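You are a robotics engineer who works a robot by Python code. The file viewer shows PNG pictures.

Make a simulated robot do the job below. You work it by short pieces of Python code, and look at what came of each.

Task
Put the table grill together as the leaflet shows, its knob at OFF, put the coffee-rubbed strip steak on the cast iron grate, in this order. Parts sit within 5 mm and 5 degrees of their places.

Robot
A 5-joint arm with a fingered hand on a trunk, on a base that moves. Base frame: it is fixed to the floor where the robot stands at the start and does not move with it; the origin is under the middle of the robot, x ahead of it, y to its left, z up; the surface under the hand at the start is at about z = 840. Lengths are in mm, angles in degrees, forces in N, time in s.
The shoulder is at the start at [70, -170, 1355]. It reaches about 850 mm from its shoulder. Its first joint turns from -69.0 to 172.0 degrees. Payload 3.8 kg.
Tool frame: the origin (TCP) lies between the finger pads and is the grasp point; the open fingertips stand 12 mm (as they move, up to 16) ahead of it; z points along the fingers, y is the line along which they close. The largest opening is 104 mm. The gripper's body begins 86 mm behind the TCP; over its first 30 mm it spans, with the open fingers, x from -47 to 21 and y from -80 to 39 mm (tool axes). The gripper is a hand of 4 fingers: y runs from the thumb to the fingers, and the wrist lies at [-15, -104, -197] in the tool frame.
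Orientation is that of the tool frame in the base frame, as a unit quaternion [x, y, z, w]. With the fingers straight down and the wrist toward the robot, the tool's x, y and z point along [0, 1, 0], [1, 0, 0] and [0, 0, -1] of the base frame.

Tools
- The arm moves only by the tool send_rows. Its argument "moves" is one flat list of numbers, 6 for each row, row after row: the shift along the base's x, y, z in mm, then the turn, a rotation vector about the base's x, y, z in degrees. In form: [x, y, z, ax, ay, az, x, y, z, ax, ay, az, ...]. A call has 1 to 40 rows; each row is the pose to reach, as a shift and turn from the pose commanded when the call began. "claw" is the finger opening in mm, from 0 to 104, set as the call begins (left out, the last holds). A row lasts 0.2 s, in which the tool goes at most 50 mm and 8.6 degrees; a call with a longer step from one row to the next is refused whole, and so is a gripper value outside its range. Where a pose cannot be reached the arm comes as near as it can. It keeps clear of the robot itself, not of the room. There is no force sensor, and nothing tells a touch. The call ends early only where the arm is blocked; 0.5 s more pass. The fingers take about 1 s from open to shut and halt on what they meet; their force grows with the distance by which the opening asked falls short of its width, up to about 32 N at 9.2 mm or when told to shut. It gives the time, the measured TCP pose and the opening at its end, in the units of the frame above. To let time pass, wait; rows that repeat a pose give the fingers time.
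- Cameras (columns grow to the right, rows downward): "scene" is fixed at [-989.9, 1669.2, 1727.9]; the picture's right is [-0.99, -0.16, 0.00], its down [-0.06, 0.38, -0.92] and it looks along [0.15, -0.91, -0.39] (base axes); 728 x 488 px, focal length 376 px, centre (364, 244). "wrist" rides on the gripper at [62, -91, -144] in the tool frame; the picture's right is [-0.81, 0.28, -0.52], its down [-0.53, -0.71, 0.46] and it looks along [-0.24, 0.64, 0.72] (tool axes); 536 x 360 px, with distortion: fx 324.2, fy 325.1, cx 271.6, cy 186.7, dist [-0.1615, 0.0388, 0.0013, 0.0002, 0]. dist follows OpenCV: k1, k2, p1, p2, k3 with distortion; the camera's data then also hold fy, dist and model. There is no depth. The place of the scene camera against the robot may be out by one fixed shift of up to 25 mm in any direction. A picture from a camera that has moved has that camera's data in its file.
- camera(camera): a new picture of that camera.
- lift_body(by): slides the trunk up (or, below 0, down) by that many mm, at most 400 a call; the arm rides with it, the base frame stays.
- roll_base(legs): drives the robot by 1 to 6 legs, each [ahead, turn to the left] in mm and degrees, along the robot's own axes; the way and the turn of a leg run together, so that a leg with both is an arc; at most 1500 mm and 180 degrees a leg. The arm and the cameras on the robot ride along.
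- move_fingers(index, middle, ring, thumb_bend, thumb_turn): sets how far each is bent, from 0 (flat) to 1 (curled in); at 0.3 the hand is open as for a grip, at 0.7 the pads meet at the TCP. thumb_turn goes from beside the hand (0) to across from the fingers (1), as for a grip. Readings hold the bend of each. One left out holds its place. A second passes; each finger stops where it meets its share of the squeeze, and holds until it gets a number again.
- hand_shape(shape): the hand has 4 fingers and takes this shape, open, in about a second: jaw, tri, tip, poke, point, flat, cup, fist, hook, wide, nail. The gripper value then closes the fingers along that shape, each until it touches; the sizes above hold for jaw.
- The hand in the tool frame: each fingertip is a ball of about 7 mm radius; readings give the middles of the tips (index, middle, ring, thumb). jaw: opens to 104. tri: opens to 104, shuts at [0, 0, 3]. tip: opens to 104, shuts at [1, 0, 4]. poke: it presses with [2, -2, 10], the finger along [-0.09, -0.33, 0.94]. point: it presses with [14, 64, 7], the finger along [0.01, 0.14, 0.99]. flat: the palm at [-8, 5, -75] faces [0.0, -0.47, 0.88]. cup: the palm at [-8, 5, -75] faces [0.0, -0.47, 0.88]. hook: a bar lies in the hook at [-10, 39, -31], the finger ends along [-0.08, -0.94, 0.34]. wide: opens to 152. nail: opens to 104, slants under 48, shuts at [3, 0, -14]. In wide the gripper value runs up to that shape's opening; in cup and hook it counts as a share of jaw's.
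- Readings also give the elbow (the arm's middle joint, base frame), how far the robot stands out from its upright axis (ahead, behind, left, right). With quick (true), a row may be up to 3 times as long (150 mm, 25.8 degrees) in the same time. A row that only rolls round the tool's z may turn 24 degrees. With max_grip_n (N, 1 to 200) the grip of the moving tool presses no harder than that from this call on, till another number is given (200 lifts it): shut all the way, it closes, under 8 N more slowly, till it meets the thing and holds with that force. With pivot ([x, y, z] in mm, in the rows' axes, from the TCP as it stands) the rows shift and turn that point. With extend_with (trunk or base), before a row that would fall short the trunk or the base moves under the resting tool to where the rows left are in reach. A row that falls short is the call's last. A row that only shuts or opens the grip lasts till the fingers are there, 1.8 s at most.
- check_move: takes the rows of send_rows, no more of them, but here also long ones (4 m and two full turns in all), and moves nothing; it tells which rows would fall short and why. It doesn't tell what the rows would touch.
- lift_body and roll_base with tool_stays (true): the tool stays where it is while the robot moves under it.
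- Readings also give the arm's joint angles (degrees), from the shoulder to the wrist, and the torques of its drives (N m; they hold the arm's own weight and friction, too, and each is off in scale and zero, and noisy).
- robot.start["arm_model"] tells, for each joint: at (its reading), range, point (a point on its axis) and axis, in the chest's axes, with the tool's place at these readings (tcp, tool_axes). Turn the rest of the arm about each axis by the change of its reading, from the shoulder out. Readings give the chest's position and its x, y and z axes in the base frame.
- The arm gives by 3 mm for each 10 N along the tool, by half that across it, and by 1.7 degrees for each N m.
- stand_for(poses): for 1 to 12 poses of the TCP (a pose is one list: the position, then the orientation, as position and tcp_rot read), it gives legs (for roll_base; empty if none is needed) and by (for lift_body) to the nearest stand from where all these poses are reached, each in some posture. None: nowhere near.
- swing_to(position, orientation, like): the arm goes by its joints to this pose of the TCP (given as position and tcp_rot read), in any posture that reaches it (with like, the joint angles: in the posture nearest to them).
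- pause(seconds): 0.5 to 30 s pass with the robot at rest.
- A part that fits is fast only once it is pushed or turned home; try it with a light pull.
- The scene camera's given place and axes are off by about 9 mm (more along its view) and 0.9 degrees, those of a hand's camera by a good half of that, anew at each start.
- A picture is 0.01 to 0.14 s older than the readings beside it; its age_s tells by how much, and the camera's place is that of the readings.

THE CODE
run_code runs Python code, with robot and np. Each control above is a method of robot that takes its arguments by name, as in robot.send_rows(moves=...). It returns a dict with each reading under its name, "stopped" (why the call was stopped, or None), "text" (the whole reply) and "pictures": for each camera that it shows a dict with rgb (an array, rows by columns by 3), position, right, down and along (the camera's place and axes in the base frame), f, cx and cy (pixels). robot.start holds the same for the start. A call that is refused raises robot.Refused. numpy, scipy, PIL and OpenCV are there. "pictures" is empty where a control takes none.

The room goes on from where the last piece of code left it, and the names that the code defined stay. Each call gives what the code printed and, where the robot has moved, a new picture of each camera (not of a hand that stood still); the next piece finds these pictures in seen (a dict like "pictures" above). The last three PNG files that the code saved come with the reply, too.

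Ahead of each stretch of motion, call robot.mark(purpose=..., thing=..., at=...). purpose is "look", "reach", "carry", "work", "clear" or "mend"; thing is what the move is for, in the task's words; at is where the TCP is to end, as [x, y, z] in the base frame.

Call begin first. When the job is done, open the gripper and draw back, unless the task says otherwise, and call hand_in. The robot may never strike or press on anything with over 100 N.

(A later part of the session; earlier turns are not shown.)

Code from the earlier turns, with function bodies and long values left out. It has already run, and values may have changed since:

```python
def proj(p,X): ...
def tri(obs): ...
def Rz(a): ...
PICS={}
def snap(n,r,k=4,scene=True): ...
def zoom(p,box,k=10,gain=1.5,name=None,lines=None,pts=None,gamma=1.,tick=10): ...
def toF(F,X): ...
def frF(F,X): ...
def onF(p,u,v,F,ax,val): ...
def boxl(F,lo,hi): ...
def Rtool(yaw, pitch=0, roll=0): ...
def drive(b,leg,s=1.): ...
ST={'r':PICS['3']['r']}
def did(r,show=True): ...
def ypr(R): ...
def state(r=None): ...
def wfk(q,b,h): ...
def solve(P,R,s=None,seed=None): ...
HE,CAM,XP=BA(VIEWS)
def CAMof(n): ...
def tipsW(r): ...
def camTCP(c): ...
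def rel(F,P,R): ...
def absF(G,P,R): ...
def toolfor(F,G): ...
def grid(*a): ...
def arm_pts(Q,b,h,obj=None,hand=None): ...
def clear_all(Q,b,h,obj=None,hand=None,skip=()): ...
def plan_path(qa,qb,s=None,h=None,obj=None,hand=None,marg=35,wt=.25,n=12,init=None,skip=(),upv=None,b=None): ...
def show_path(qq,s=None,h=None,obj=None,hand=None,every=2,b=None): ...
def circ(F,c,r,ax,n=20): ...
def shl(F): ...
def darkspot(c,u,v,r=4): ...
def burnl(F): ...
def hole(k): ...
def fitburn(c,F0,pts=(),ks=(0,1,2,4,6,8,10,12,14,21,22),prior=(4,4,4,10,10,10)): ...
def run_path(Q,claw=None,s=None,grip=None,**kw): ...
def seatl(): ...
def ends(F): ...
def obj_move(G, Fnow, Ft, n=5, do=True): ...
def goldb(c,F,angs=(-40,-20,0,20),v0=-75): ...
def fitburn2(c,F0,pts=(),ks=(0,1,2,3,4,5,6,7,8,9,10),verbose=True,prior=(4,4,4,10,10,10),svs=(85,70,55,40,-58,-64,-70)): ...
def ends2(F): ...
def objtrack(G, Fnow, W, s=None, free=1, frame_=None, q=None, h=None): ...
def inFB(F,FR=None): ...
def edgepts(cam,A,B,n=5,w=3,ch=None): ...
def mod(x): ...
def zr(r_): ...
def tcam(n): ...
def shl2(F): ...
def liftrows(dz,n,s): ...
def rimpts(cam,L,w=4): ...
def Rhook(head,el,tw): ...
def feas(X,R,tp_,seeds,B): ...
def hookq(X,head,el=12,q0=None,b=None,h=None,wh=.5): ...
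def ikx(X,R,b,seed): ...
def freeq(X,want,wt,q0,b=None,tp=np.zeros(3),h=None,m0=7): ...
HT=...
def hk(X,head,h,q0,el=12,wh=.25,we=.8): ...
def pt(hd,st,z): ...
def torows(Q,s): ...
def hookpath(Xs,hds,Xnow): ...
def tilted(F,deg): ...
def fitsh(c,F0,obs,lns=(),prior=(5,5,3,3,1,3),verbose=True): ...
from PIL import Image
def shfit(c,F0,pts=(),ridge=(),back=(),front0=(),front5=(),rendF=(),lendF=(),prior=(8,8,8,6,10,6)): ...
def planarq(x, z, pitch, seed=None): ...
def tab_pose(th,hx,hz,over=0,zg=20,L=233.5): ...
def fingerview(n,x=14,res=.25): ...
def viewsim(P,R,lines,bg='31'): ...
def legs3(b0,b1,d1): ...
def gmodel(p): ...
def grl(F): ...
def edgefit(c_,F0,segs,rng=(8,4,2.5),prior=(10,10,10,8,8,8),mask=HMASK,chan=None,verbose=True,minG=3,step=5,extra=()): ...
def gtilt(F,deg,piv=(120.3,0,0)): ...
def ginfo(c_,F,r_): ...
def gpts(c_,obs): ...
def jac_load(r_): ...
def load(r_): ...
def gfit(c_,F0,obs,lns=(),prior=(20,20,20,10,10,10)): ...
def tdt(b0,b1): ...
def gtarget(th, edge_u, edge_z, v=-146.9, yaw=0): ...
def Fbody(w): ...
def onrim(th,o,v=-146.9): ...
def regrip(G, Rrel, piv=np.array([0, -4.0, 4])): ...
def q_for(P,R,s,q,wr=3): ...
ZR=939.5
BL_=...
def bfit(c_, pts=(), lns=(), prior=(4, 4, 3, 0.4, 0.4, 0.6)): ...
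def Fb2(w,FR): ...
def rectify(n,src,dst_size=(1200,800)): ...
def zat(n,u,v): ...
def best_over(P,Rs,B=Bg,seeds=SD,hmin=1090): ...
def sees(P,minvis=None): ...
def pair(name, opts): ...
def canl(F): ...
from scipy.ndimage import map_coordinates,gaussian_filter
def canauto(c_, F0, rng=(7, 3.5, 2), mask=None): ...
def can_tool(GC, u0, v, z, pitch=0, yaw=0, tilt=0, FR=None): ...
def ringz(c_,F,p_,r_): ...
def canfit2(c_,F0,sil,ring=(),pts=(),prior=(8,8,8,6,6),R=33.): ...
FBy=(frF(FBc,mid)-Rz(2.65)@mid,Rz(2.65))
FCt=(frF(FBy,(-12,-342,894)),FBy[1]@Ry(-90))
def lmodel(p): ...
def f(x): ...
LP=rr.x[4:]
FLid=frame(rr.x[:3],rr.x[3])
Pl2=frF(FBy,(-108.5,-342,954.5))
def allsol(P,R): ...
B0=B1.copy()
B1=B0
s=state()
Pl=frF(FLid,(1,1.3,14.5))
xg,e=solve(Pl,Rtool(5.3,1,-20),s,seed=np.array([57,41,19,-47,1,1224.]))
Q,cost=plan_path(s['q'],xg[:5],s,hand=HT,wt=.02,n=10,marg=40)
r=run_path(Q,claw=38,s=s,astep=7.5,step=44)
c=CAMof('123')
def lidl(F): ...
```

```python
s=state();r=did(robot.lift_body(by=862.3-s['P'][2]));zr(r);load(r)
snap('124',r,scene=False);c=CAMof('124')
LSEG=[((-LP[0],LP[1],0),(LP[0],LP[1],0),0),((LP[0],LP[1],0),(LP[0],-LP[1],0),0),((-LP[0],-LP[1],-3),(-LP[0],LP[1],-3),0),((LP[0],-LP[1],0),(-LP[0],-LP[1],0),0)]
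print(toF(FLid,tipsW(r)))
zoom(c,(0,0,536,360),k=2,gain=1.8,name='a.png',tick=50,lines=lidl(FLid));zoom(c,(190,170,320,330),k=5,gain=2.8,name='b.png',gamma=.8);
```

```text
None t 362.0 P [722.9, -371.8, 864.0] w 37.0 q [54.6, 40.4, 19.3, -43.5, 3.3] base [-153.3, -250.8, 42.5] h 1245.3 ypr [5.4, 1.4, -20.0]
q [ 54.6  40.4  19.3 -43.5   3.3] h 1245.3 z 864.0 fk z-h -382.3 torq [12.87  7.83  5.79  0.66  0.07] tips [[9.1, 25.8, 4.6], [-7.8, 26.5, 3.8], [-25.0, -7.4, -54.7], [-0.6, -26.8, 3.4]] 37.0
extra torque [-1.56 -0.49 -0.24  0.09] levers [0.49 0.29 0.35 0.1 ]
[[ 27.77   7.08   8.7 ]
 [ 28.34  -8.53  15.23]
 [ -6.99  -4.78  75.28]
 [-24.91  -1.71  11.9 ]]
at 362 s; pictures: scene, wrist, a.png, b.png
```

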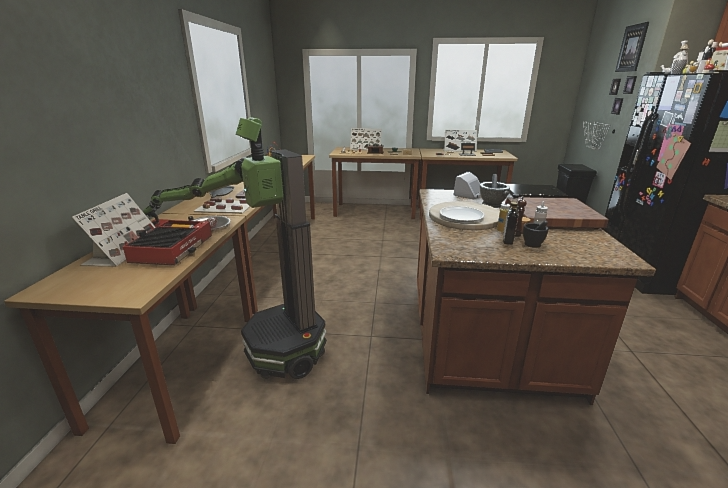

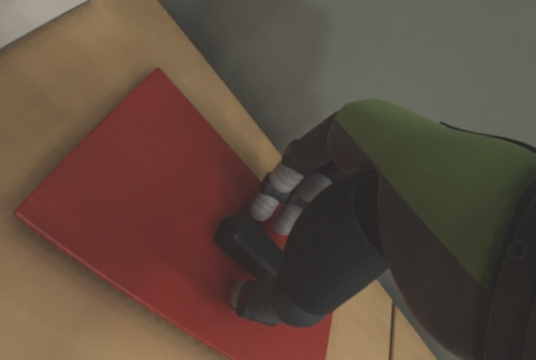

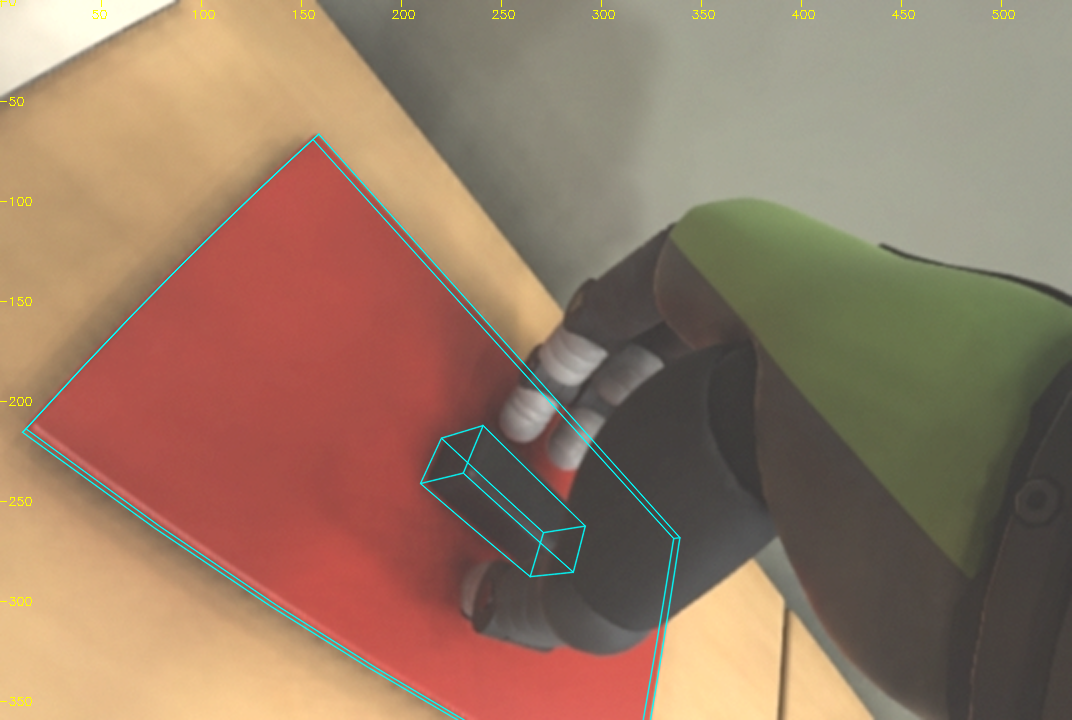

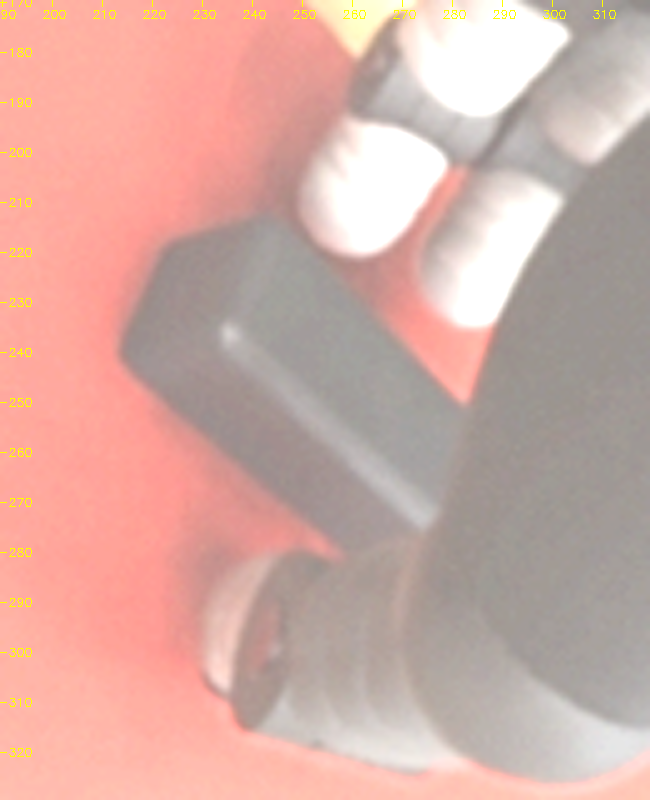

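```python
r=did(robot.send_rows(moves=[0]*12,claw=0,max_grip_n=13));zr(r);print(toF(FLid,tipsW(r)))
snap('125',r,scene=False);c=CAMof('125');zoom(c,(190,170,320,330),k=5,gain=2.8,name='b.png',gamma=.8)
robot.mark(purpose='carry',thing='lid',at=[400,-196,957])
r=did(robot.lift_body(by=25));zr(r);load(r)
snap('126',r,scene=False);c=CAMof('126');GL=rel(FLid,*camTCP(CAM['124']));Fn=absF(GL,*camTCP(c))
zoom(c,(0,0,536,360),k=2,gain=1.8,name='a.png',tick=50,lines=lidl(Fn));
```

```text
None t 363.9 P [722.6, -371.8, 864.0] w 13.7 q [54.6, 40.4, 19.3, -43.5, 3.4] base [-153.3, -250.8, 42.5] h 1245.3 ypr [5.4, 1.4, -19.9]
q [ 54.6  40.4  19.3 -43.5   3.4] h 1245.3 z 864.0 fk z-h -382.3 torq [12.64  7.95  6.09  0.52  0.09] tips [[9.2, 12.0, 4.2], [-9.4, 13.3, 3.4], [-24.6, -6.9, -60.9], [0.6, -14.9, 2.8]] 13.7
[[ 13.67   7.33   8.74]
 [ 14.83  -9.89  15.85]
 [ -7.02  -2.35  80.96]
 [-13.31  -0.33  12.31]]
None t 364.9 P [723.3, -370.9, 885.9] w 13.0 q [54.3, 40.4, 19.7, -43.8, 3.5] base [-153.3, -250.8, 42.5] h 1271.6 ypr [5.2, 1.2, -20.0]
q [ 54.3  40.4  19.7 -43.8   3.5] h 1271.6 z 885.9 fk z-h -383.0 torq [15.06  9.38  7.    0.69 -0.03] tips [[9.2, 12.9, 4.4], [-7.8, 13.1, 4.5], [-24.6, -4.2, -66.1], [0.6, -14.9, 2.8]] 13.0
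extra torque [0.66 1.   0.98 0.12] levers [0.49 0.3  0.35 0.1 ]
at 365 s; pictures: scene, wrist, b.png, a.png
```

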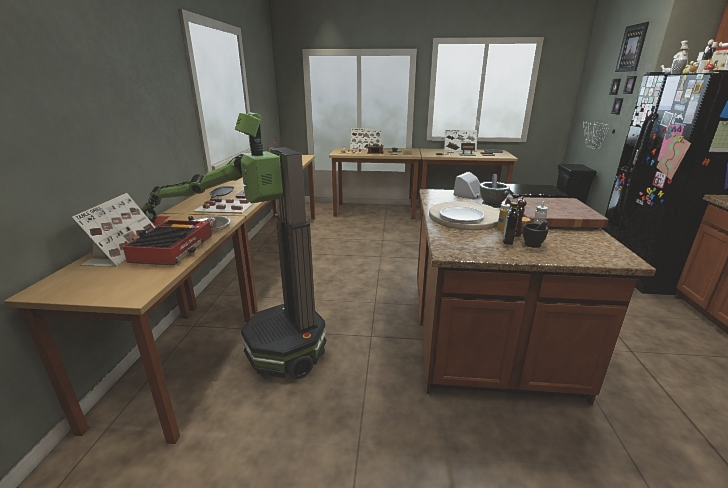

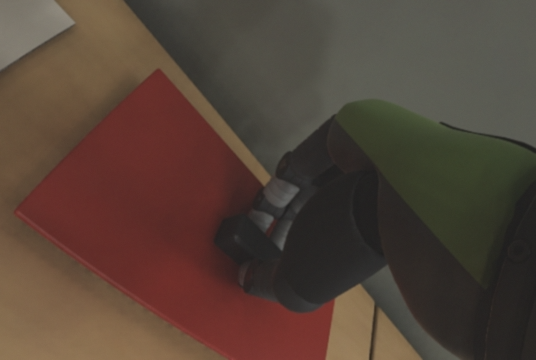

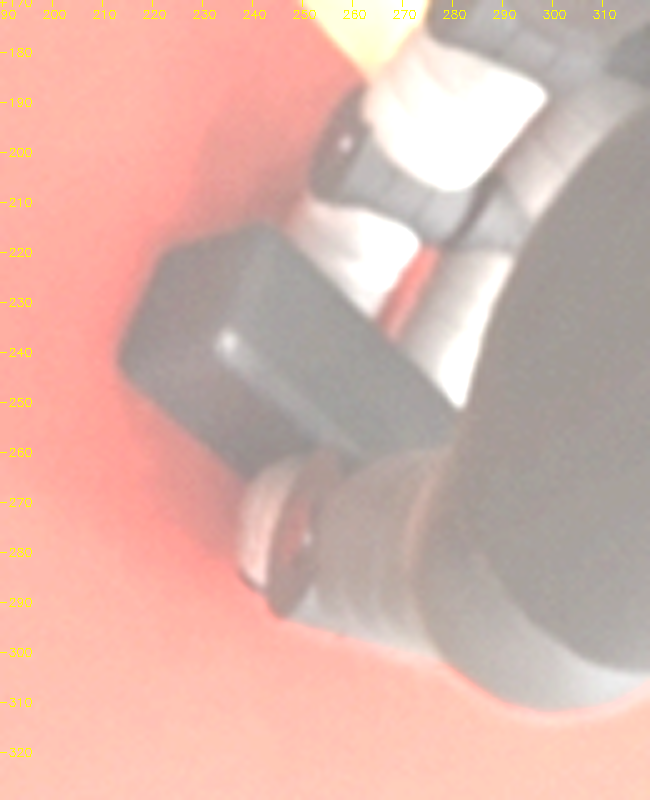

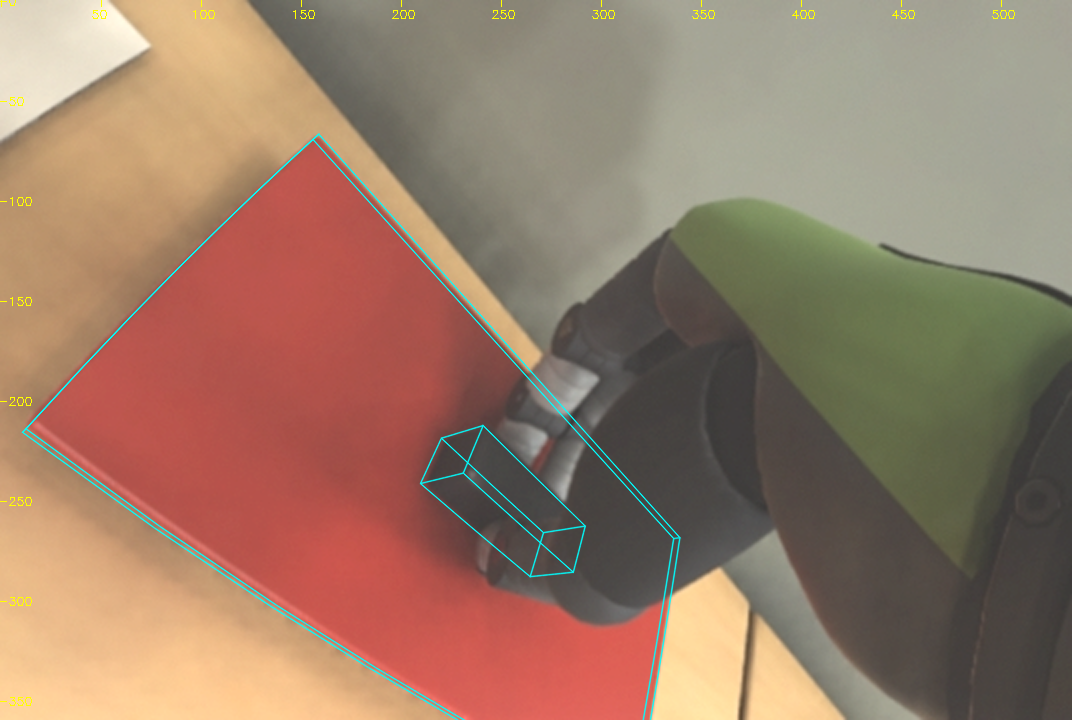

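```python
import inspect
r=ST['r'];s=state()
print(r['text'])
w=PICS['126']['w']
Fn=absF(GL,s['P'],s['R'])
print(inFB(Fn))
c=CAM['126']
zoom(c,(0,0,536,360),2,1.2,'a.png',lines=lidl(Fn),tick=50)
sc=robot.camera(camera='scene')['pictures']['scene']
Image.fromarray(sc['rgb']).resize((1456,976),Image.LANCZOS).save('b.png')
print(LSEG)
```

```text
time_s: 364.9
position: [723.3, -370.9, 885.9]
tcp_rot: [0.665, 0.726, -0.109, 0.135]
width: 13.0
shape: tri
bend: [0.65, 0.65, 1.0, 0.65, 1.0]
fingertips: [[9.2, 12.9, 4.4], [-7.8, 13.1, 4.5], [-24.6, -4.2, -66.1], [0.6, -14.9, 2.8]]
joint angles: [54.3, 40.4, 0.0, 19.7, 0.0, -43.8, 3.5]
joint torques: [15.06, 9.38, 0.18, 7.0, -0.01, 0.69, -0.03]
elbow: [333.5, -337.9, 1144.0]
trunk travel left (down, up): [-721.0, 219.0]
robot x, y, heading: [-153.3, -250.8, 42.5]
stands out: [621.0, 272.0, 309.0, 715.0]
chest position: [-148.3, -250.9, 1271.6]
chest axes: [[0.7372, 0.6757, -0.0006], [-0.6757, 0.7372, 0.0009], [0.001, -0.0003, 1.0]]
[ 205.89 -529.82  870.91    2.79    0.07    0.13]
[((np.float64(-54.10091370947589), np.float64(103.45075998772678), 0), (np.float64(54.10091370947589), np.float64(103.45075998772678), 0), 0), ((np.float64(54.10091370947589), np.float64(103.45075998772678), 0), (np.float64(54.10091370947589), np.float64(-103.45075998772678), 0), 0), ((np.float64(-54.10091370947589), np.float64(-103.45075998772678), -3), (np.float64(-54.10091370947589), np.float64(103.45075998772678), -3), 0), ((np.float64(54.10091370947589), np.float64(-103.45075998772678), 0), (np.float64(-54.10091370947589), np.float64(-103.45075998772678), 0), 0)]
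at 365 s; pictures: a.png, b.png
```

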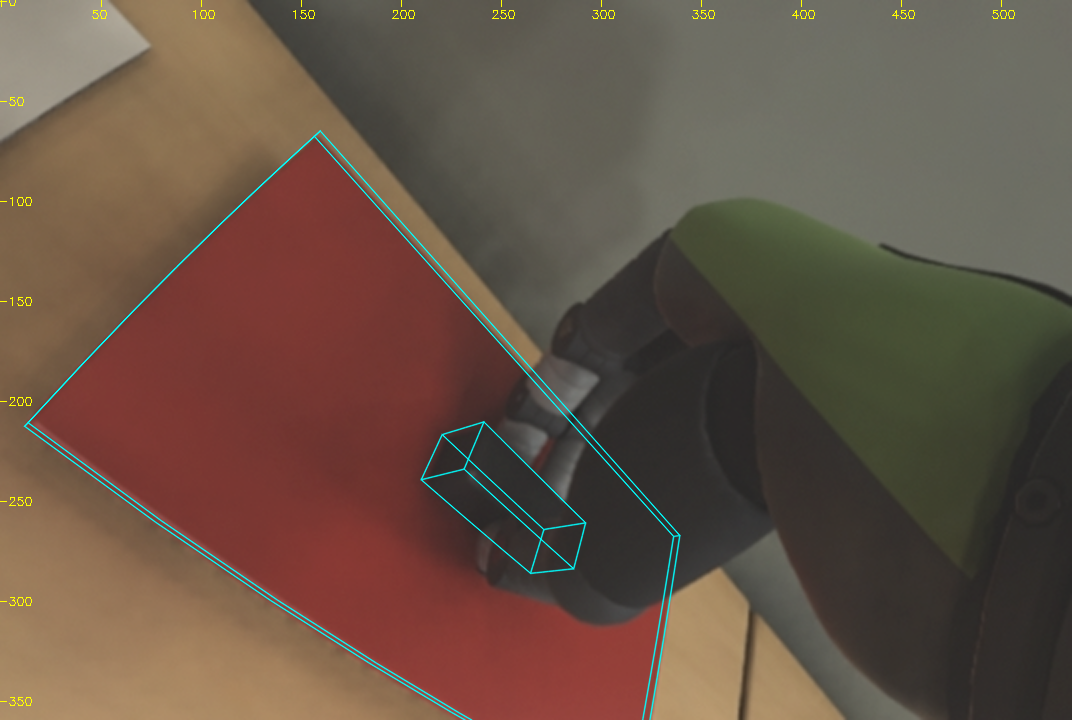

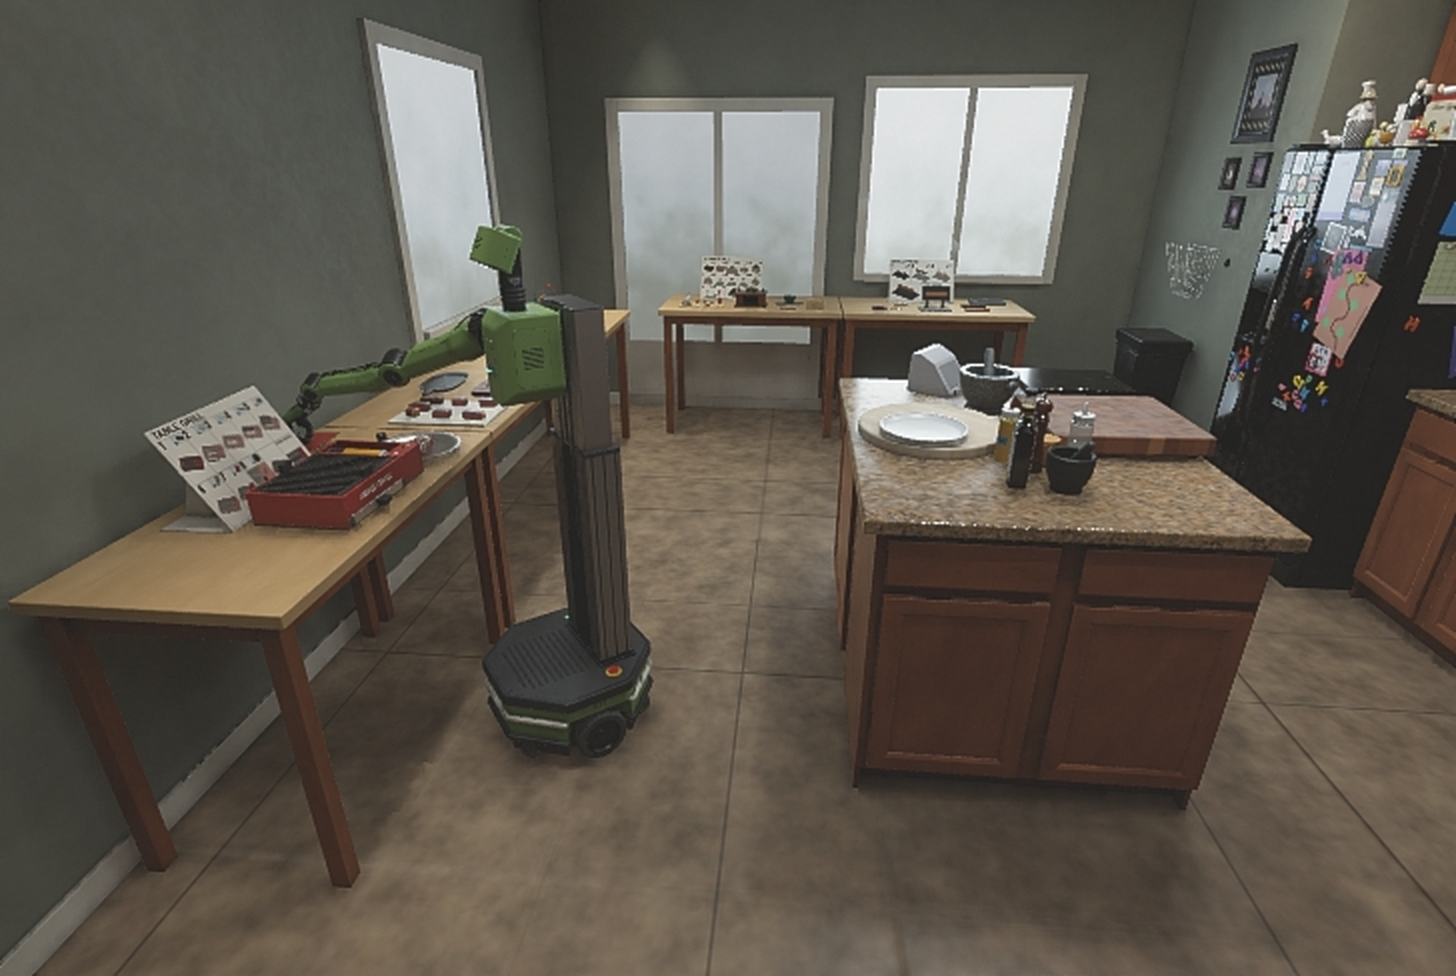

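```python
s=state()
Ft=(frF(FBy,[-108.5,-342,942.5]),FBy[1]@Rz(90))
Pt,Rt=toolfor(Ft,GL);print(Pt,ypr(Rt))
x,e=solve(Pt,Rt,s,seed=np.array([-45,112,119,-11,62,1289.]));print(x,e)
print(allsol(Pt,Rt))
Ft2=(frF(FBy,[-108.5,-342,942.5]),FBy[1]@Rz(-90))
Pt2,Rt2=toolfor(Ft2,GL);print(Pt2,ypr(Rt2),allsol(Pt2,Rt2))
```

```text
[ 400.75 -196.36  957.63] [92.7, 1.4, -20.0]
[ -44.05  109.98  119.93  -11.28   60.45 1295.21] 2.638560180261452e-13
[[-44, 110, 119, -11, 61, 1290, 22, 34]]
[ 400.25 -198.38  957.63] [-87.3, 1.4, -20.0] []
at 365 s; pictures: none, as the robot has not moved
```

```python
qpl=x[:5].copy();hpl=x[5]
lp=np.array([[a,b,z] for a in(-54,0,54) for b in(-104,-52,0,52,104) for z in(-8,)]);LOBJ=frF(GL,lp)
for hh in (1330,1345):
    Q,cst=plan_path(s['q'],qpl,s,h=hh,obj=LOBJ,hand=HT,wt=.4,marg=35)
    print(hh,cst);show_path(Q,s,h=hh,obj=LOBJ,hand=HT,every=1)
    for q in Q:
        p,m=wfk(q,s['b'],hh);F=absF(GL,p+s['dP'],s['dR']@m);print(inFB(F,FBy),np.degrees(np.arccos(F[1][2,2])).round(1))
```

```text
1330 766.8647254021937
0 [ 54.3  40.4  19.7 -43.8   3.5] [ 723.35 -370.4   947.03] [  5.34   1.2  -20.09] {'table': 55, 'body': 146, 'leaf': 42, 'wall': 56}
1 [ 44.53  41.67  32.04 -45.85  10.23] [ 721.53 -385.19  943.03] [  4.06   5.2  -21.69] {'table': 45, 'body': 131, 'leaf': 56, 'wall': 61}
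2 [ 34.47  43.63  44.15 -46.89  17.  ] [ 714.52 -397.81  943.24] [  4.36   9.66 -23.13] {'table': 39, 'body': 117, 'leaf': 69, 'wall': 70}
3 [ 24.07  46.5   55.91 -46.68  23.82] [ 702.99 -407.02  948.46] [  6.63  14.32 -24.56] {'table': 37, 'body': 104, 'leaf': 79, 'wall': 79}
4 [ 13.41  50.55  67.03 -45.16  30.66] [ 687.57 -411.04  959.06] [ 11.21  18.59 -26.23] {'table': 42, 'body': 94, 'leaf': 78, 'wall': 87}
5 [  2.73  56.06  77.2  -42.48  37.45] [ 669.12 -407.49  974.5 ] [ 18.25  21.66 -28.33] {'table': 52, 'body': 97, 'leaf': 68, 'wall': 96}
6 [ -7.5   63.18  86.14 -39.    44.04] [ 648.69 -393.27  993.02] [ 27.41  22.82 -30.66] {'table': 66, 'body': 96, 'leaf': 47, 'wall': 103}
7 [-16.51  71.59  93.81 -34.98  50.24] [ 626.44 -364.68 1011.96] [ 37.88  22.03 -32.34] {'table': 82, 'body': 67, 'leaf': 34, 'wall': 112}
8 [-23.47  80.36 100.22 -30.7   55.76] [ 600.97 -323.77 1028.08] [ 48.42  20.   -32.53] {'table': 99, 'body': 43, 'leaf': 55, 'wall': 124}
9 [-28.83  89.02 105.71 -26.2   60.08] [ 568.61 -278.44 1037.86] [ 58.91  16.86 -31.53] {'table': 113, 'body': 34, 'leaf': 47, 'wall': 147}
10 [-33.42  96.72 110.8  -21.24  62.54] [ 523.61 -236.45 1035.48] [ 69.58  12.63 -28.99] {'table': 118, 'body': 36, 'leaf': 34, 'tab': 135}
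11 [-38.03 103.73 115.58 -16.02  62.8 ] [ 467.12 -205.8  1022.31] [ 80.87   7.42 -25.25] {'table': 116, 'body': 34, 'leaf': 70, 'tab': 137}
12 [-44.05 109.98 119.93 -11.28  60.45] [ 400.8  -195.85  995.15] [ 92.79   1.22 -20.02] {'table': 104, 'body': 22, 'leaf': 112, 'tab': 118}
[ 204.88 -530.    929.17    2.55    0.07    0.13] 0.2
[ 203.45 -545.07  925.13    1.13   -1.52   -3.86] 4.1
[ 197.04 -557.7   925.4     1.05   -2.91   -8.34] 8.8
[ 186.35 -566.6   930.78    2.71   -4.25  -13.03] 13.7
[ 171.95 -569.98  941.62    6.44   -5.74  -17.37] 18.3
[ 154.62 -565.45  957.33   12.37   -7.57  -20.56] 21.9
[ 135.39 -550.01  976.02   20.45   -9.65  -21.89] 23.8
[ 114.54 -519.97  994.97   30.4   -11.27  -21.23] 23.9
[  90.57 -477.39 1010.96   41.28  -11.63  -19.2 ] 22.3
[  59.51 -430.25 1020.51   52.73  -10.91  -15.96] 19.3
[  15.23 -386.23 1017.85   64.8    -8.69  -11.56] 14.4
[ -41.25 -353.62 1004.46   77.4    -5.16   -6.23] 8.1
code290:8: RuntimeWarning: invalid value encountered in arccos
  p,m=wfk(q,s['b'],hh);F=absF(GL,p+s['dP'],s['dR']@m);print(inFB(F,FBy),np.degrees(np.arccos(F[1][2,2])).round(1))
[-108.5  -342.    977.29   90.     -0.      0.  ] nan
1345 679.5285330923596
0 [ 54.3  40.4  19.7 -43.8   3.5] [ 723.35 -370.4   962.03] [  5.34   1.2  -20.09] {'table': 70, 'body': 149, 'leaf': 42, 'wall': 56}
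1 [ 44.67  41.46  31.45 -45.33   9.86] [ 721.06 -383.79  955.19] [  4.43   5.04 -21.74] {'table': 57, 'body': 140, 'leaf': 55, 'wall': 61}
2 [ 34.77  43.16  43.03 -45.9   16.25] [ 713.93 -395.24  952.34] [  5.03   9.31 -23.19] {'table': 48, 'body': 123, 'leaf': 67, 'wall': 70}
3 [ 24.53  45.69  54.32 -45.26  22.67] [ 702.48 -403.64  954.33] [  7.5   13.77 -24.59] {'table': 44, 'body': 107, 'leaf': 75, 'wall': 77}
4 [ 14.03  49.32  65.1  -43.32  29.09] [ 687.11 -407.4   961.68] [ 12.18  17.89 -26.16] {'table': 45, 'body': 96, 'leaf': 74, 'wall': 86}
5 [  3.45  54.31  75.06 -40.19  35.44] [ 668.34 -404.35  974.06] [ 19.23  20.93 -28.04] {'table': 52, 'body': 99, 'leaf': 64, 'wall': 94}
6 [ -6.81  60.85  83.94 -36.21  41.57] [ 646.89 -391.65  989.93] [ 28.4   22.15 -30.09] {'table': 64, 'body': 93, 'leaf': 44, 'wall': 103}
7 [-16.09  68.75  91.7  -31.72  47.31] [ 622.8  -365.88 1006.74] [ 39.03  21.37 -31.58] {'table': 79, 'body': 68, 'leaf': 38, 'wall': 114}
8 [-23.84  77.5   98.38 -27.1   52.32] [ 594.64 -328.56 1021.14] [ 50.16  18.9  -31.93] {'table': 94, 'body': 34, 'leaf': 60, 'wall': 129}
9 [-30.23  86.63 104.22 -22.62  56.13] [ 559.58 -286.59 1029.3 ] [ 61.4   14.91 -31.17] {'table': 106, 'body': 36, 'leaf': 52}
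10 [-35.41  95.39 109.54 -18.5   58.68] [ 516.15 -246.86 1029.87] [ 72.24  10.17 -29.08] {'table': 114, 'body': 34, 'leaf': 38, 'tab': 149}
11 [-39.98 102.98 114.74 -14.82  59.95] [ 462.26 -216.26 1021.18] [ 82.52   5.38 -25.27] {'table': 116, 'body': 34, 'leaf': 74, 'tab': 146}
12 [-44.05 109.98 119.93 -11.28  60.45] [ 400.8  -195.85 1010.15] [ 92.79   1.22 -20.02] {'table': 119, 'body': 37, 'leaf': 120, 'tab': 120}
[ 204.88 -530.    944.17    2.55    0.07    0.13] 0.2
[ 203.   -543.66  937.29    1.49   -1.57   -3.7 ] 4.0
[ 196.48 -555.1   934.48    1.73   -2.98   -7.99] 8.5
[ 185.86 -563.19  936.63    3.62   -4.29  -12.48] 13.2
[ 171.48 -566.27  944.2     7.5    -5.69  -16.67] 17.6
[ 153.8  -562.18  956.82   13.56   -7.34  -19.81] 21.1
[ 133.47 -548.16  972.85   21.78   -9.17  -21.18] 23.0
[ 110.61 -520.83  989.67   31.97  -10.62  -20.51] 23.0
[  83.71 -481.82 1003.92   43.45  -11.15  -18.04] 21.1
[  49.72 -438.18 1011.84   55.69  -10.69  -13.95] 17.5
[   7.05 -396.77 1012.17   67.83   -8.86   -9.08] 12.7
[ -46.69 -364.33 1003.32   79.23   -5.2    -4.19] 6.7
[-108.5  -342.    992.29   90.     -0.      0.  ] nan
at 365 s; pictures: none, as the robot has not moved
```

```python
hh=1338
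Q,cst=plan_path(s['q'],qpl,s,h=hh,obj=LOBJ,hand=HT,wt=.4,marg=42)
show_path(Q,s,h=hh,obj=LOBJ,hand=HT,every=2)
robot.mark(purpose='carry',thing='red lid',at=[401,-196,958])
r=did(robot.lift_body(by=hh-s['h']))
s=state()
r=run_path(Q,s=s,step=38,astep=6,jstep=9)
snap('127',r);c=CAMof('127');s=state()
Fn=absF(GL,s['P'],s['R']);print(inFB(Fn,FBy))
bl=[frF(FBy,np.array(v)) for v in BL_.values()]
zoom(c,(0,0,536,360),2,1.3,'a.png',lines=lidl(Fn)+bl,tick=50)
```

```text
0 [ 54.3  40.4  19.7 -43.8   3.5] [ 723.35 -370.4   955.03] [  5.34   1.2  -20.09] {'table': 63, 'body': 149, 'leaf': 42, 'wall': 56}
2 [ 34.05  43.92  44.9  -47.94  17.55] [ 712.53 -400.93  952.46] [  3.7    9.41 -23.22] {'table': 48, 'body': 124, 'leaf': 71, 'wall': 71}
4 [ 12.55  51.21  68.37 -47.27  31.62] [ 683.18 -416.44  969.39] [ 10.13  18.05 -26.64] {'table': 52, 'body': 102, 'leaf': 84, 'wall': 94}
6 [ -8.69  64.23  87.86 -42.21  45.16] [ 643.11 -398.88 1003.26] [ 26.08  21.83 -31.49] {'table': 75, 'body': 97, 'leaf': 53, 'wall': 111}
8 [-24.21  81.12 102.06 -34.36  56.91] [ 596.17 -325.4  1036.98] [ 46.74  19.35 -32.97] {'table': 108, 'body': 46, 'leaf': 61, 'wall': 131}
10 [-33.63  96.76 112.16 -23.76  63.22] [ 519.88 -236.44 1042.89] [ 68.28  12.54 -29.06] {'table': 125, 'body': 43, 'leaf': 41, 'tab': 136}
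12 [-44.05 109.98 119.93 -11.28  60.45] [ 400.8  -195.85 1003.15] [ 92.79   1.22 -20.02] {'table': 112, 'body': 30, 'leaf': 116, 'tab': 119}
None t 366.3 P [722.5, -372.4, 953.2] w 12.3 q [54.3, 40.5, 20.5, -44.7, 3.5] base [-153.3, -250.8, 42.5] h 1333.0 ypr [5.2, 1.1, -20.2]
None t 371.3 P [397.8, -197.1, 998.9] w 12.4 q [-44.2, 109.8, 119.9, -11.3, 60.5] base [-153.3, -250.8, 42.5] h 1335.0 ypr [92.6, 1.2, -19.8]
23 rows; joint miss [-0.15 -0.18 -0.03 -0.02  0.05] tips [[9.2, 12.9, 4.4], [-7.8, 13.1, 4.5], [-24.6, -4.2, -66.1], [-0.2, -14.1, 3.0]]
[-111.54 -342.66  983.78   89.96    0.19    0.19]
at 371 s; pictures: scene, wrist, a.png
```

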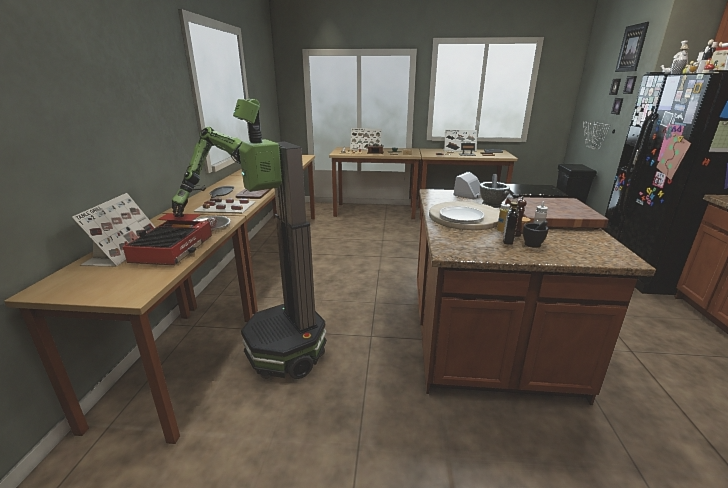

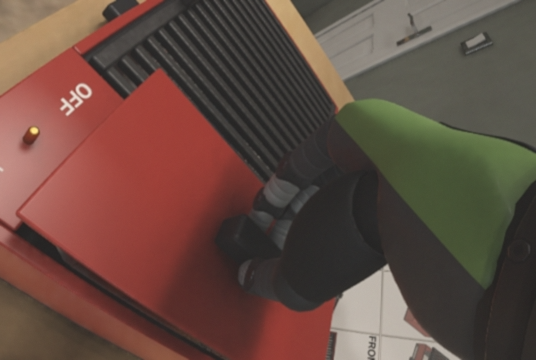

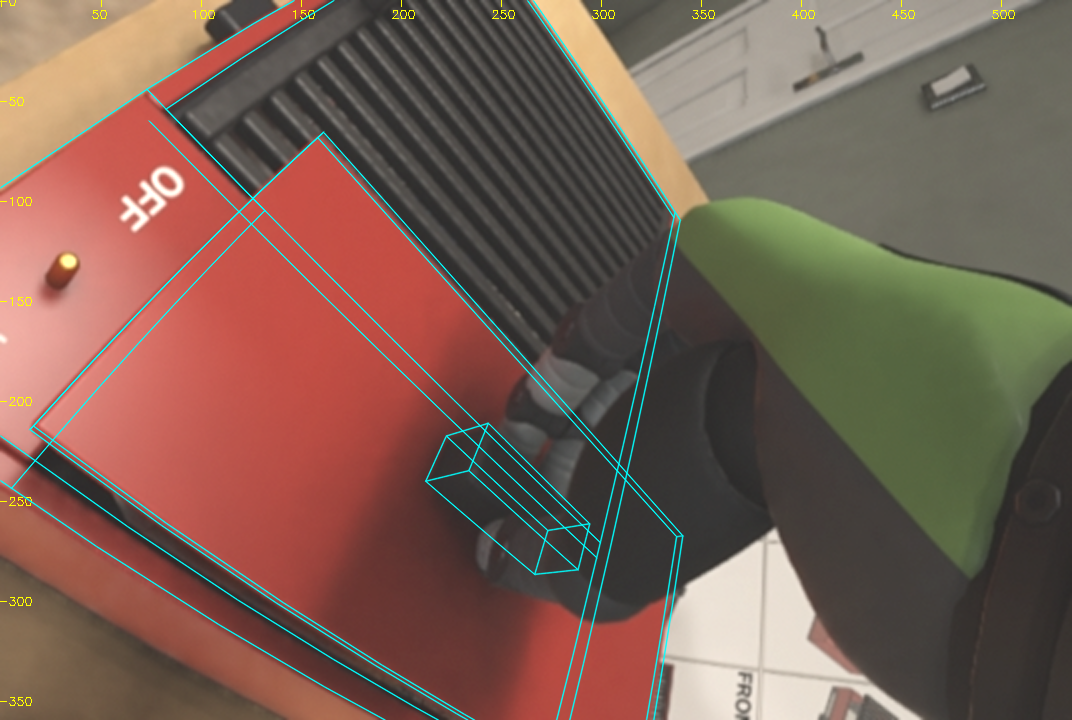

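```python
zoom(c,(0,20,180,150),6,1.3,'a.png',tick=10)
zoom(c,(0,180,200,360),5,1.6,'b.png',tick=10,gamma=.8)
zoom(c,(240,250,400,360),7,1.6,'c.png',tick=10,gamma=.8)
```

```text
at 371 s; pictures: a.png, b.png, c.png
```

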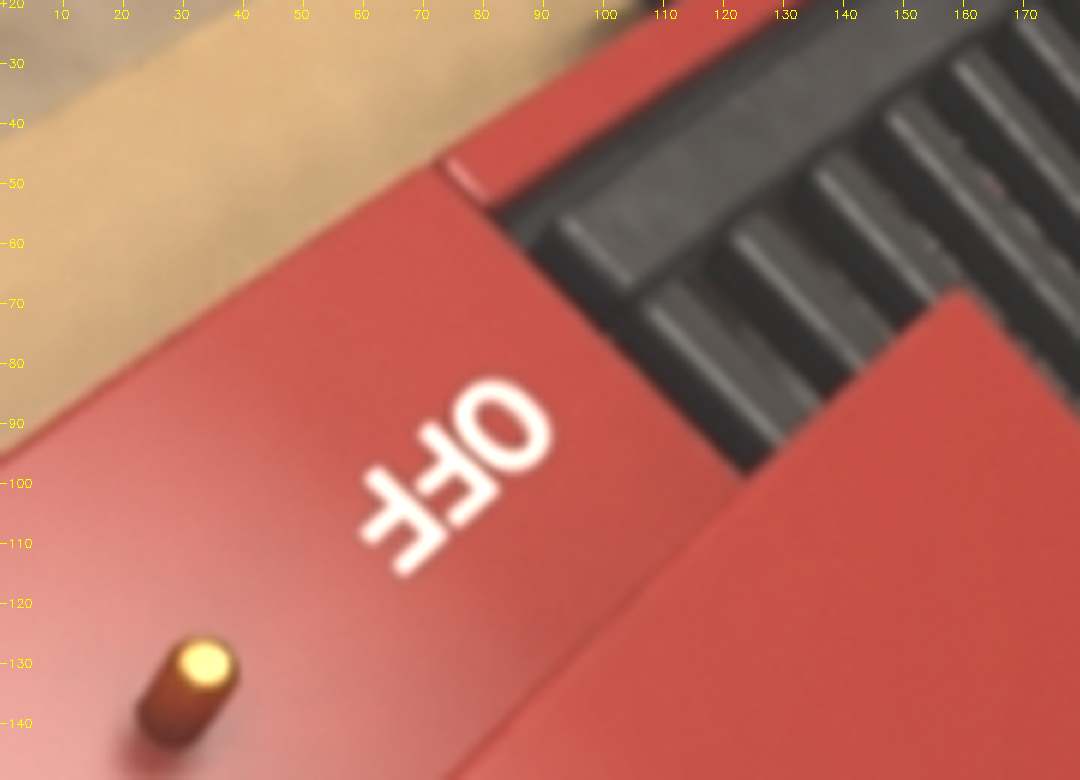

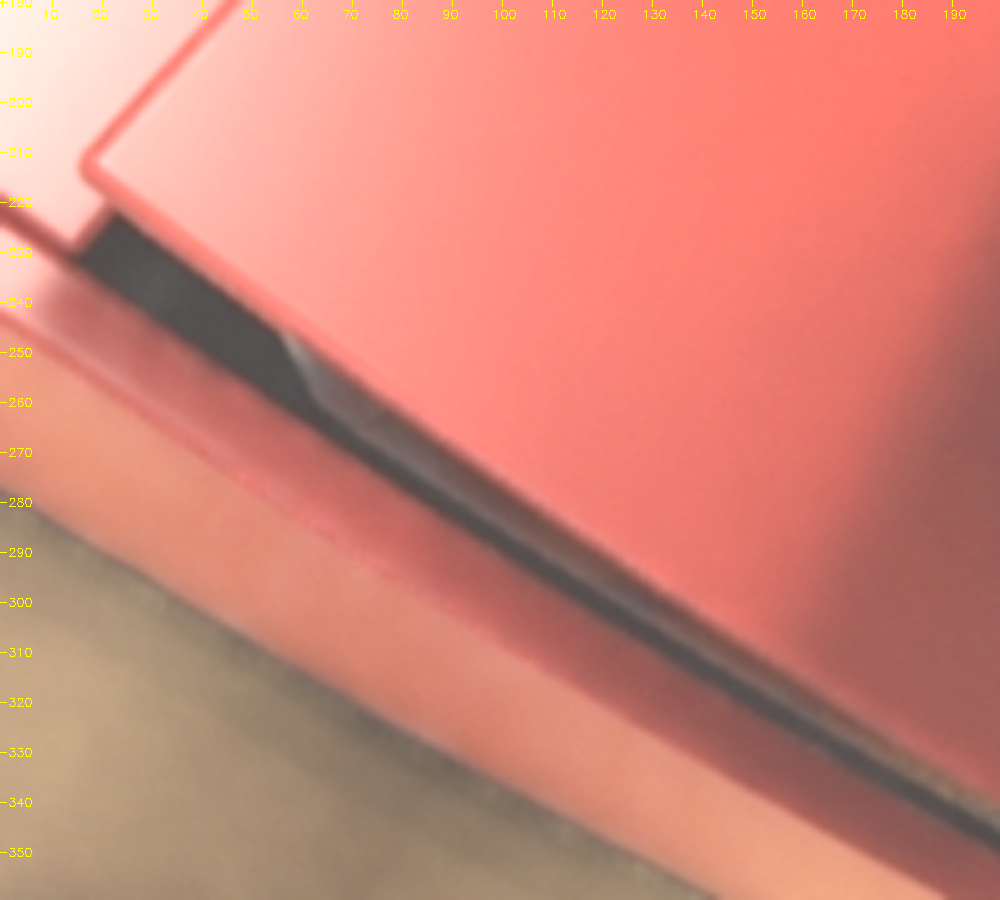

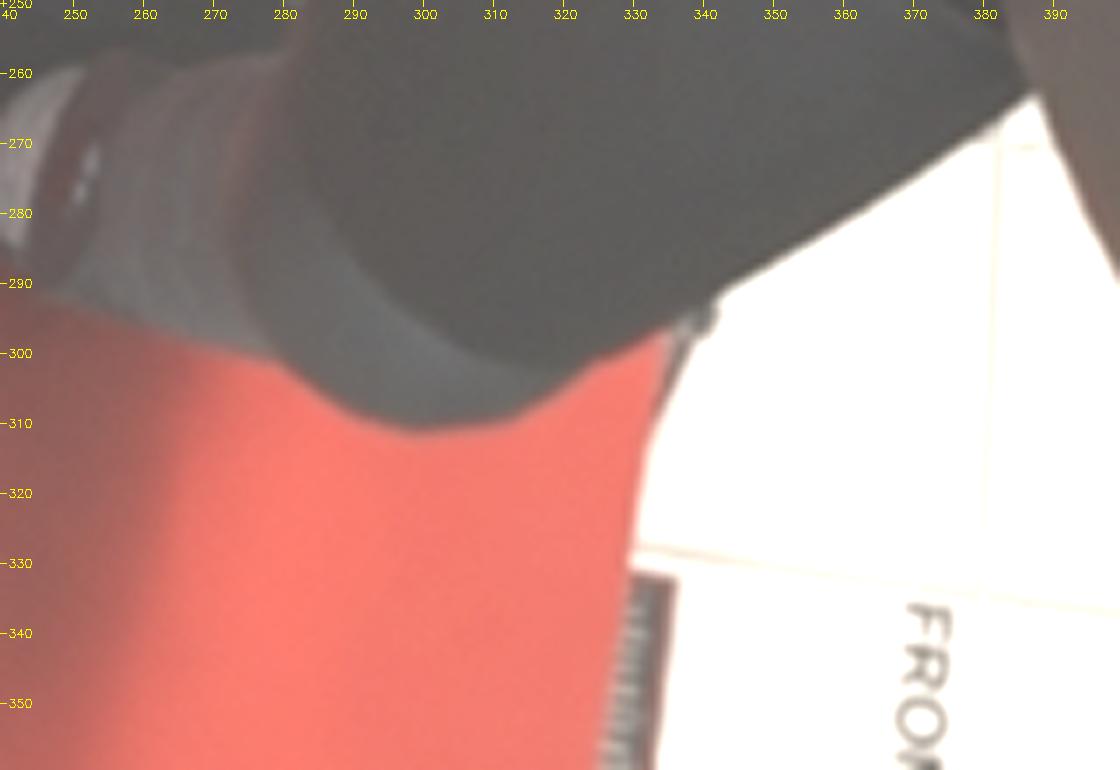

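```python
def edges_along(c_,A,B,chan,n=12,R_=3,pol=0,t0=0,t1=1):
    g=gaussian_filter(c_['rgb'].astype(float)@np.array(chan,float),.7);out=[]
    for t in np.linspace(t0,t1,n):
        X=A+(B-A)*t;p0,p1=proj(c_,np.array([X,A+(B-A)*(t+.01)]));d=(p1-p0)/np.linalg.norm(p1-p0);nn=np.array([d[1],-d[0]])
        if not(3<p0[0]<g.shape[1]-4 and 3<p0[1]<g.shape[0]-4): continue
        ss=np.arange(-R_,R_+.01,.25);pr=np.mean([map_coordinates(g,(p0[None]+ss[:,None]*nn+k*d)[:,::-1].T,order=1,mode='nearest') for k in(-2,-1,0,1,2)],0);gr=np.gradient(pr,.25);gr=gr*pol if pol else np.abs(gr);i=np.argmax(gr)
        if i in(0,len(ss)-1): continue
        w_=np.maximum(0,gr-gr[i]*.6)*(np.abs(ss-ss[i])<1.6);out.append(p0+nn*(w_@ss/w_.sum()))
    return np.array(out)
def bedge(c_,k,chan,t0,t1,n=8,R_=3,FR=None,pol=0):
    FR=FR or FBy;A,B=frF(FR,np.array(BL_[k],float));E=edges_along(c_,A,B,chan,n,R_,pol,t0,t1)
    if len(E): print(k,np.array([onF(c_,u,v,FR,2,ZR)[:2] for u,v in E]).round(1).tolist())
    return [(k,u,v) for u,v in E]
Ls=[]
Ls+=bedge(c,'Fo',(0,1,0),.60,.70,4)+bedge(c,'Fo',(0,1,0),.73,.87,6)
Ls+=bedge(c,'Fi',(1,0,0),.75,.98,5)
Ls+=bedge(c,'Di',(1,0,0),.02,.14,4)
Ls+=bedge(c,'Ri',(1,0,0),.2,.6,8,R_=4)
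Ls+=bedge(c,'Ro',(0,1,0),.2,.56,8,R_=4)
Ls+=bedge(c,'Kb',(0,1,0),.89,.92,3,R_=4)
Ls+=bedge(c,'Lo',(0,1,0),.4,.95,6,R_=4)
for nm,uv in dict(a=(72,46.3),b=(81.5,54.7),c=(15,231.5)).items(): print(nm,onF(c,*uv,FBy,2,ZR))
Fl=edgefit(c,Fn,LSEG,chan=(1,-1,0),rng=(5,3,2),prior=(3,3,1.5,2,2,3));print(inFB(Fl,FBy))
for nm,uv in dict(fl=(159.6,66.3),fr=(15.5,211.5)).items(): print(nm,onF(c,*uv,Fl,2,0))
zoom(c,(0,0,400,360),3,1.3,'a.png',lines=lidl(Fl)+bl,tick=50)
```

```text
Fo [[-259.9, -238.8], [-259.6, -265.4], [-259.5, -278.7]]
Fo [[-259.4, -290.7], [-259.3, -301.9], [-259.3, -313.0], [-259.4, -324.1], [-259.3, -335.3]]
Fi [[-252.6, -214.4], [-252.5, -230.8], [-252.4, -247.3], [-252.3, -263.8], [-252.2, -280.2]]
Di [[-246.9, -287.9], [-237.2, -287.9], [-227.5, -287.8], [-217.8, -287.8]]
Ri [[-189.2, -391.5], [-175.3, -391.5], [-161.4, -391.5], [-147.5, -391.5], [-133.6, -391.3], [-119.7, -391.2], [-105.4, -388.6]]
Ro [[-208.0, -398.4], [-194.5, -399.6], [-181.2, -399.6], [-167.9, -399.6], [-154.5, -399.1], [-141.2, -399.0], [-127.8, -398.9], [-114.5, -398.8]]
Kb [[-210.5, -385.6], [-210.5, -387.2], [-210.5, -388.9]]
Lo [[-156.4, -2.8], [-127.9, -2.4], [-99.4, -2.4], [-71.0, -2.8], [-42.7, -3.1], [-13.9, -2.3]]
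a [-259.05 -287.74  939.5 ]
b [-251.84 -286.96  939.5 ]
c [-209.06 -391.1   939.5 ]
fit [ 397.28 -198.81  983.37] zxy [92.4   0.48  1.62] n 82 med 0.09 p90 0.26
[-111.79 -343.3   983.24   89.75    0.48    1.62]
fl [ 54.5  103.56   0.  ]
fr [-54.13 103.35   0.  ]
at 371 s; pictures: a.png
```

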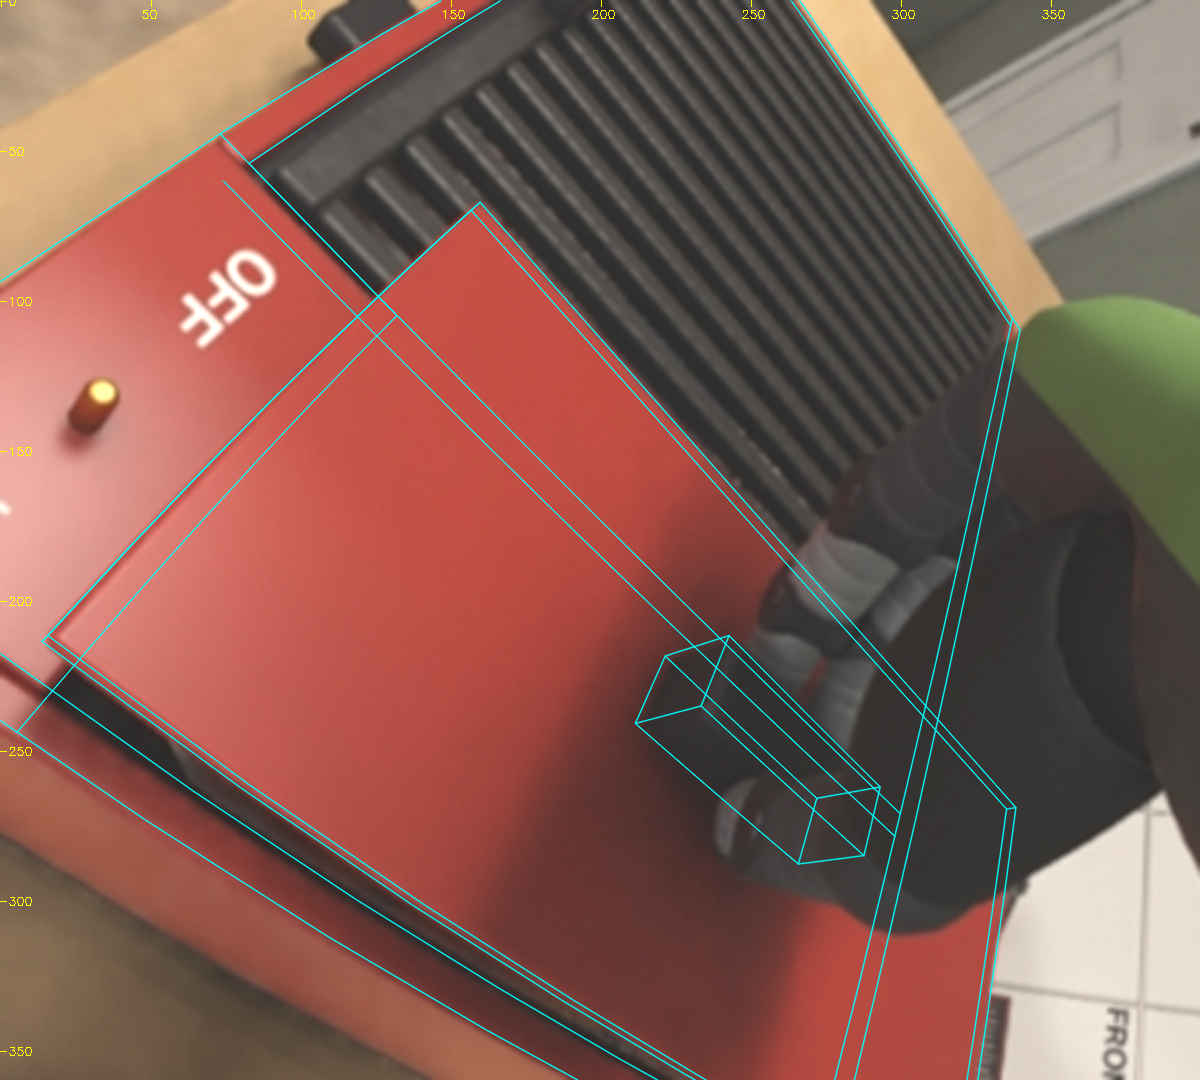

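```python
GL2=rel(Fl,s['P'],s['R'])
FBl=(frF(FBy,[-108.5,-343.3,0])-Rz(2.85)@np.array([-108.5,-342,0]),Rz(2.85))
print(inFB(Fl,FBl))
Ft=(frF(FBl,[-108.3,-342,942.7]),FBl[1]@Rz(90));Pt,Rt=toolfor(Ft,GL2)
x,e=solve(Pt,Rt,s);print(Pt,ypr(Rt),x,e)
for fr in (0,1,2):
    Qs,Fs=objtrack(GL2,Fl,[np.array([-108.3,-342,z,90,0,0]) for z in (957,952,947,942.7)],s,free=fr,frame_=FBl,h=x[5])
    for q,F in zip(Qs,Fs): print(fr,q,inFB(F,FBl))
```

```text
[-111.79 -341.98  983.24   89.55    0.48    1.62]
[ 401.16 -197.39  958.41] [93.1, 2.8, -20.3] [ -43.22  107.34  119.14   -9.76   58.29 1293.33] 3.193548654310131e-13
0 [-38.75  95.42 128.28 -26.22  38.76] [-108.3  -342.    957.     90.    -14.36    0.  ]
0 [-40.19  99.26 126.02 -22.19  44.65] [-108.3  -342.    952.     90.    -10.51    0.  ]
0 [-41.64 103.06 123.19 -17.14  50.81] [-108.3  -342.    947.     90.     -6.04    0.  ]
0 [-43.22 107.34 119.14  -9.76  58.29] [-108.3 -342.   942.7   90.    -0.     0. ]
1 [-42.84 110.27 119.97 -11.14  60.88] [-106.26 -335.47  951.41   89.76   -0.38    0.84]
1 [-43.27 110.17 119.79 -11.04  60.58] [-106.98 -337.79  948.34   89.85   -0.25    1.16]
1 [-43.69 110.06 119.61 -10.94  60.29] [-107.7  -340.11  945.33   89.93   -0.11    1.48]
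1 [-43.22 107.34 119.14  -9.76  58.29] [-108.3 -342.   942.7   90.    -0.     0. ]
2 [-43.98 112.9  127.39 -31.84  77.84] [-108.3  -342.    957.     70.29   -0.     -0.  ]
2 [-43.32 110.04 125.18 -25.5   70.94] [-108.3  -342.    952.     76.05   -0.     -0.  ]
2 [-43.1  108.21 122.6  -18.62  64.78] [-108.3  -342.    947.     82.18   -0.      0.  ]
2 [-43.22 107.34 119.14  -9.76  58.29] [-108.3 -342.   942.7   90.    -0.     0. ]
at 371 s; pictures: none, as the robot has not moved
```

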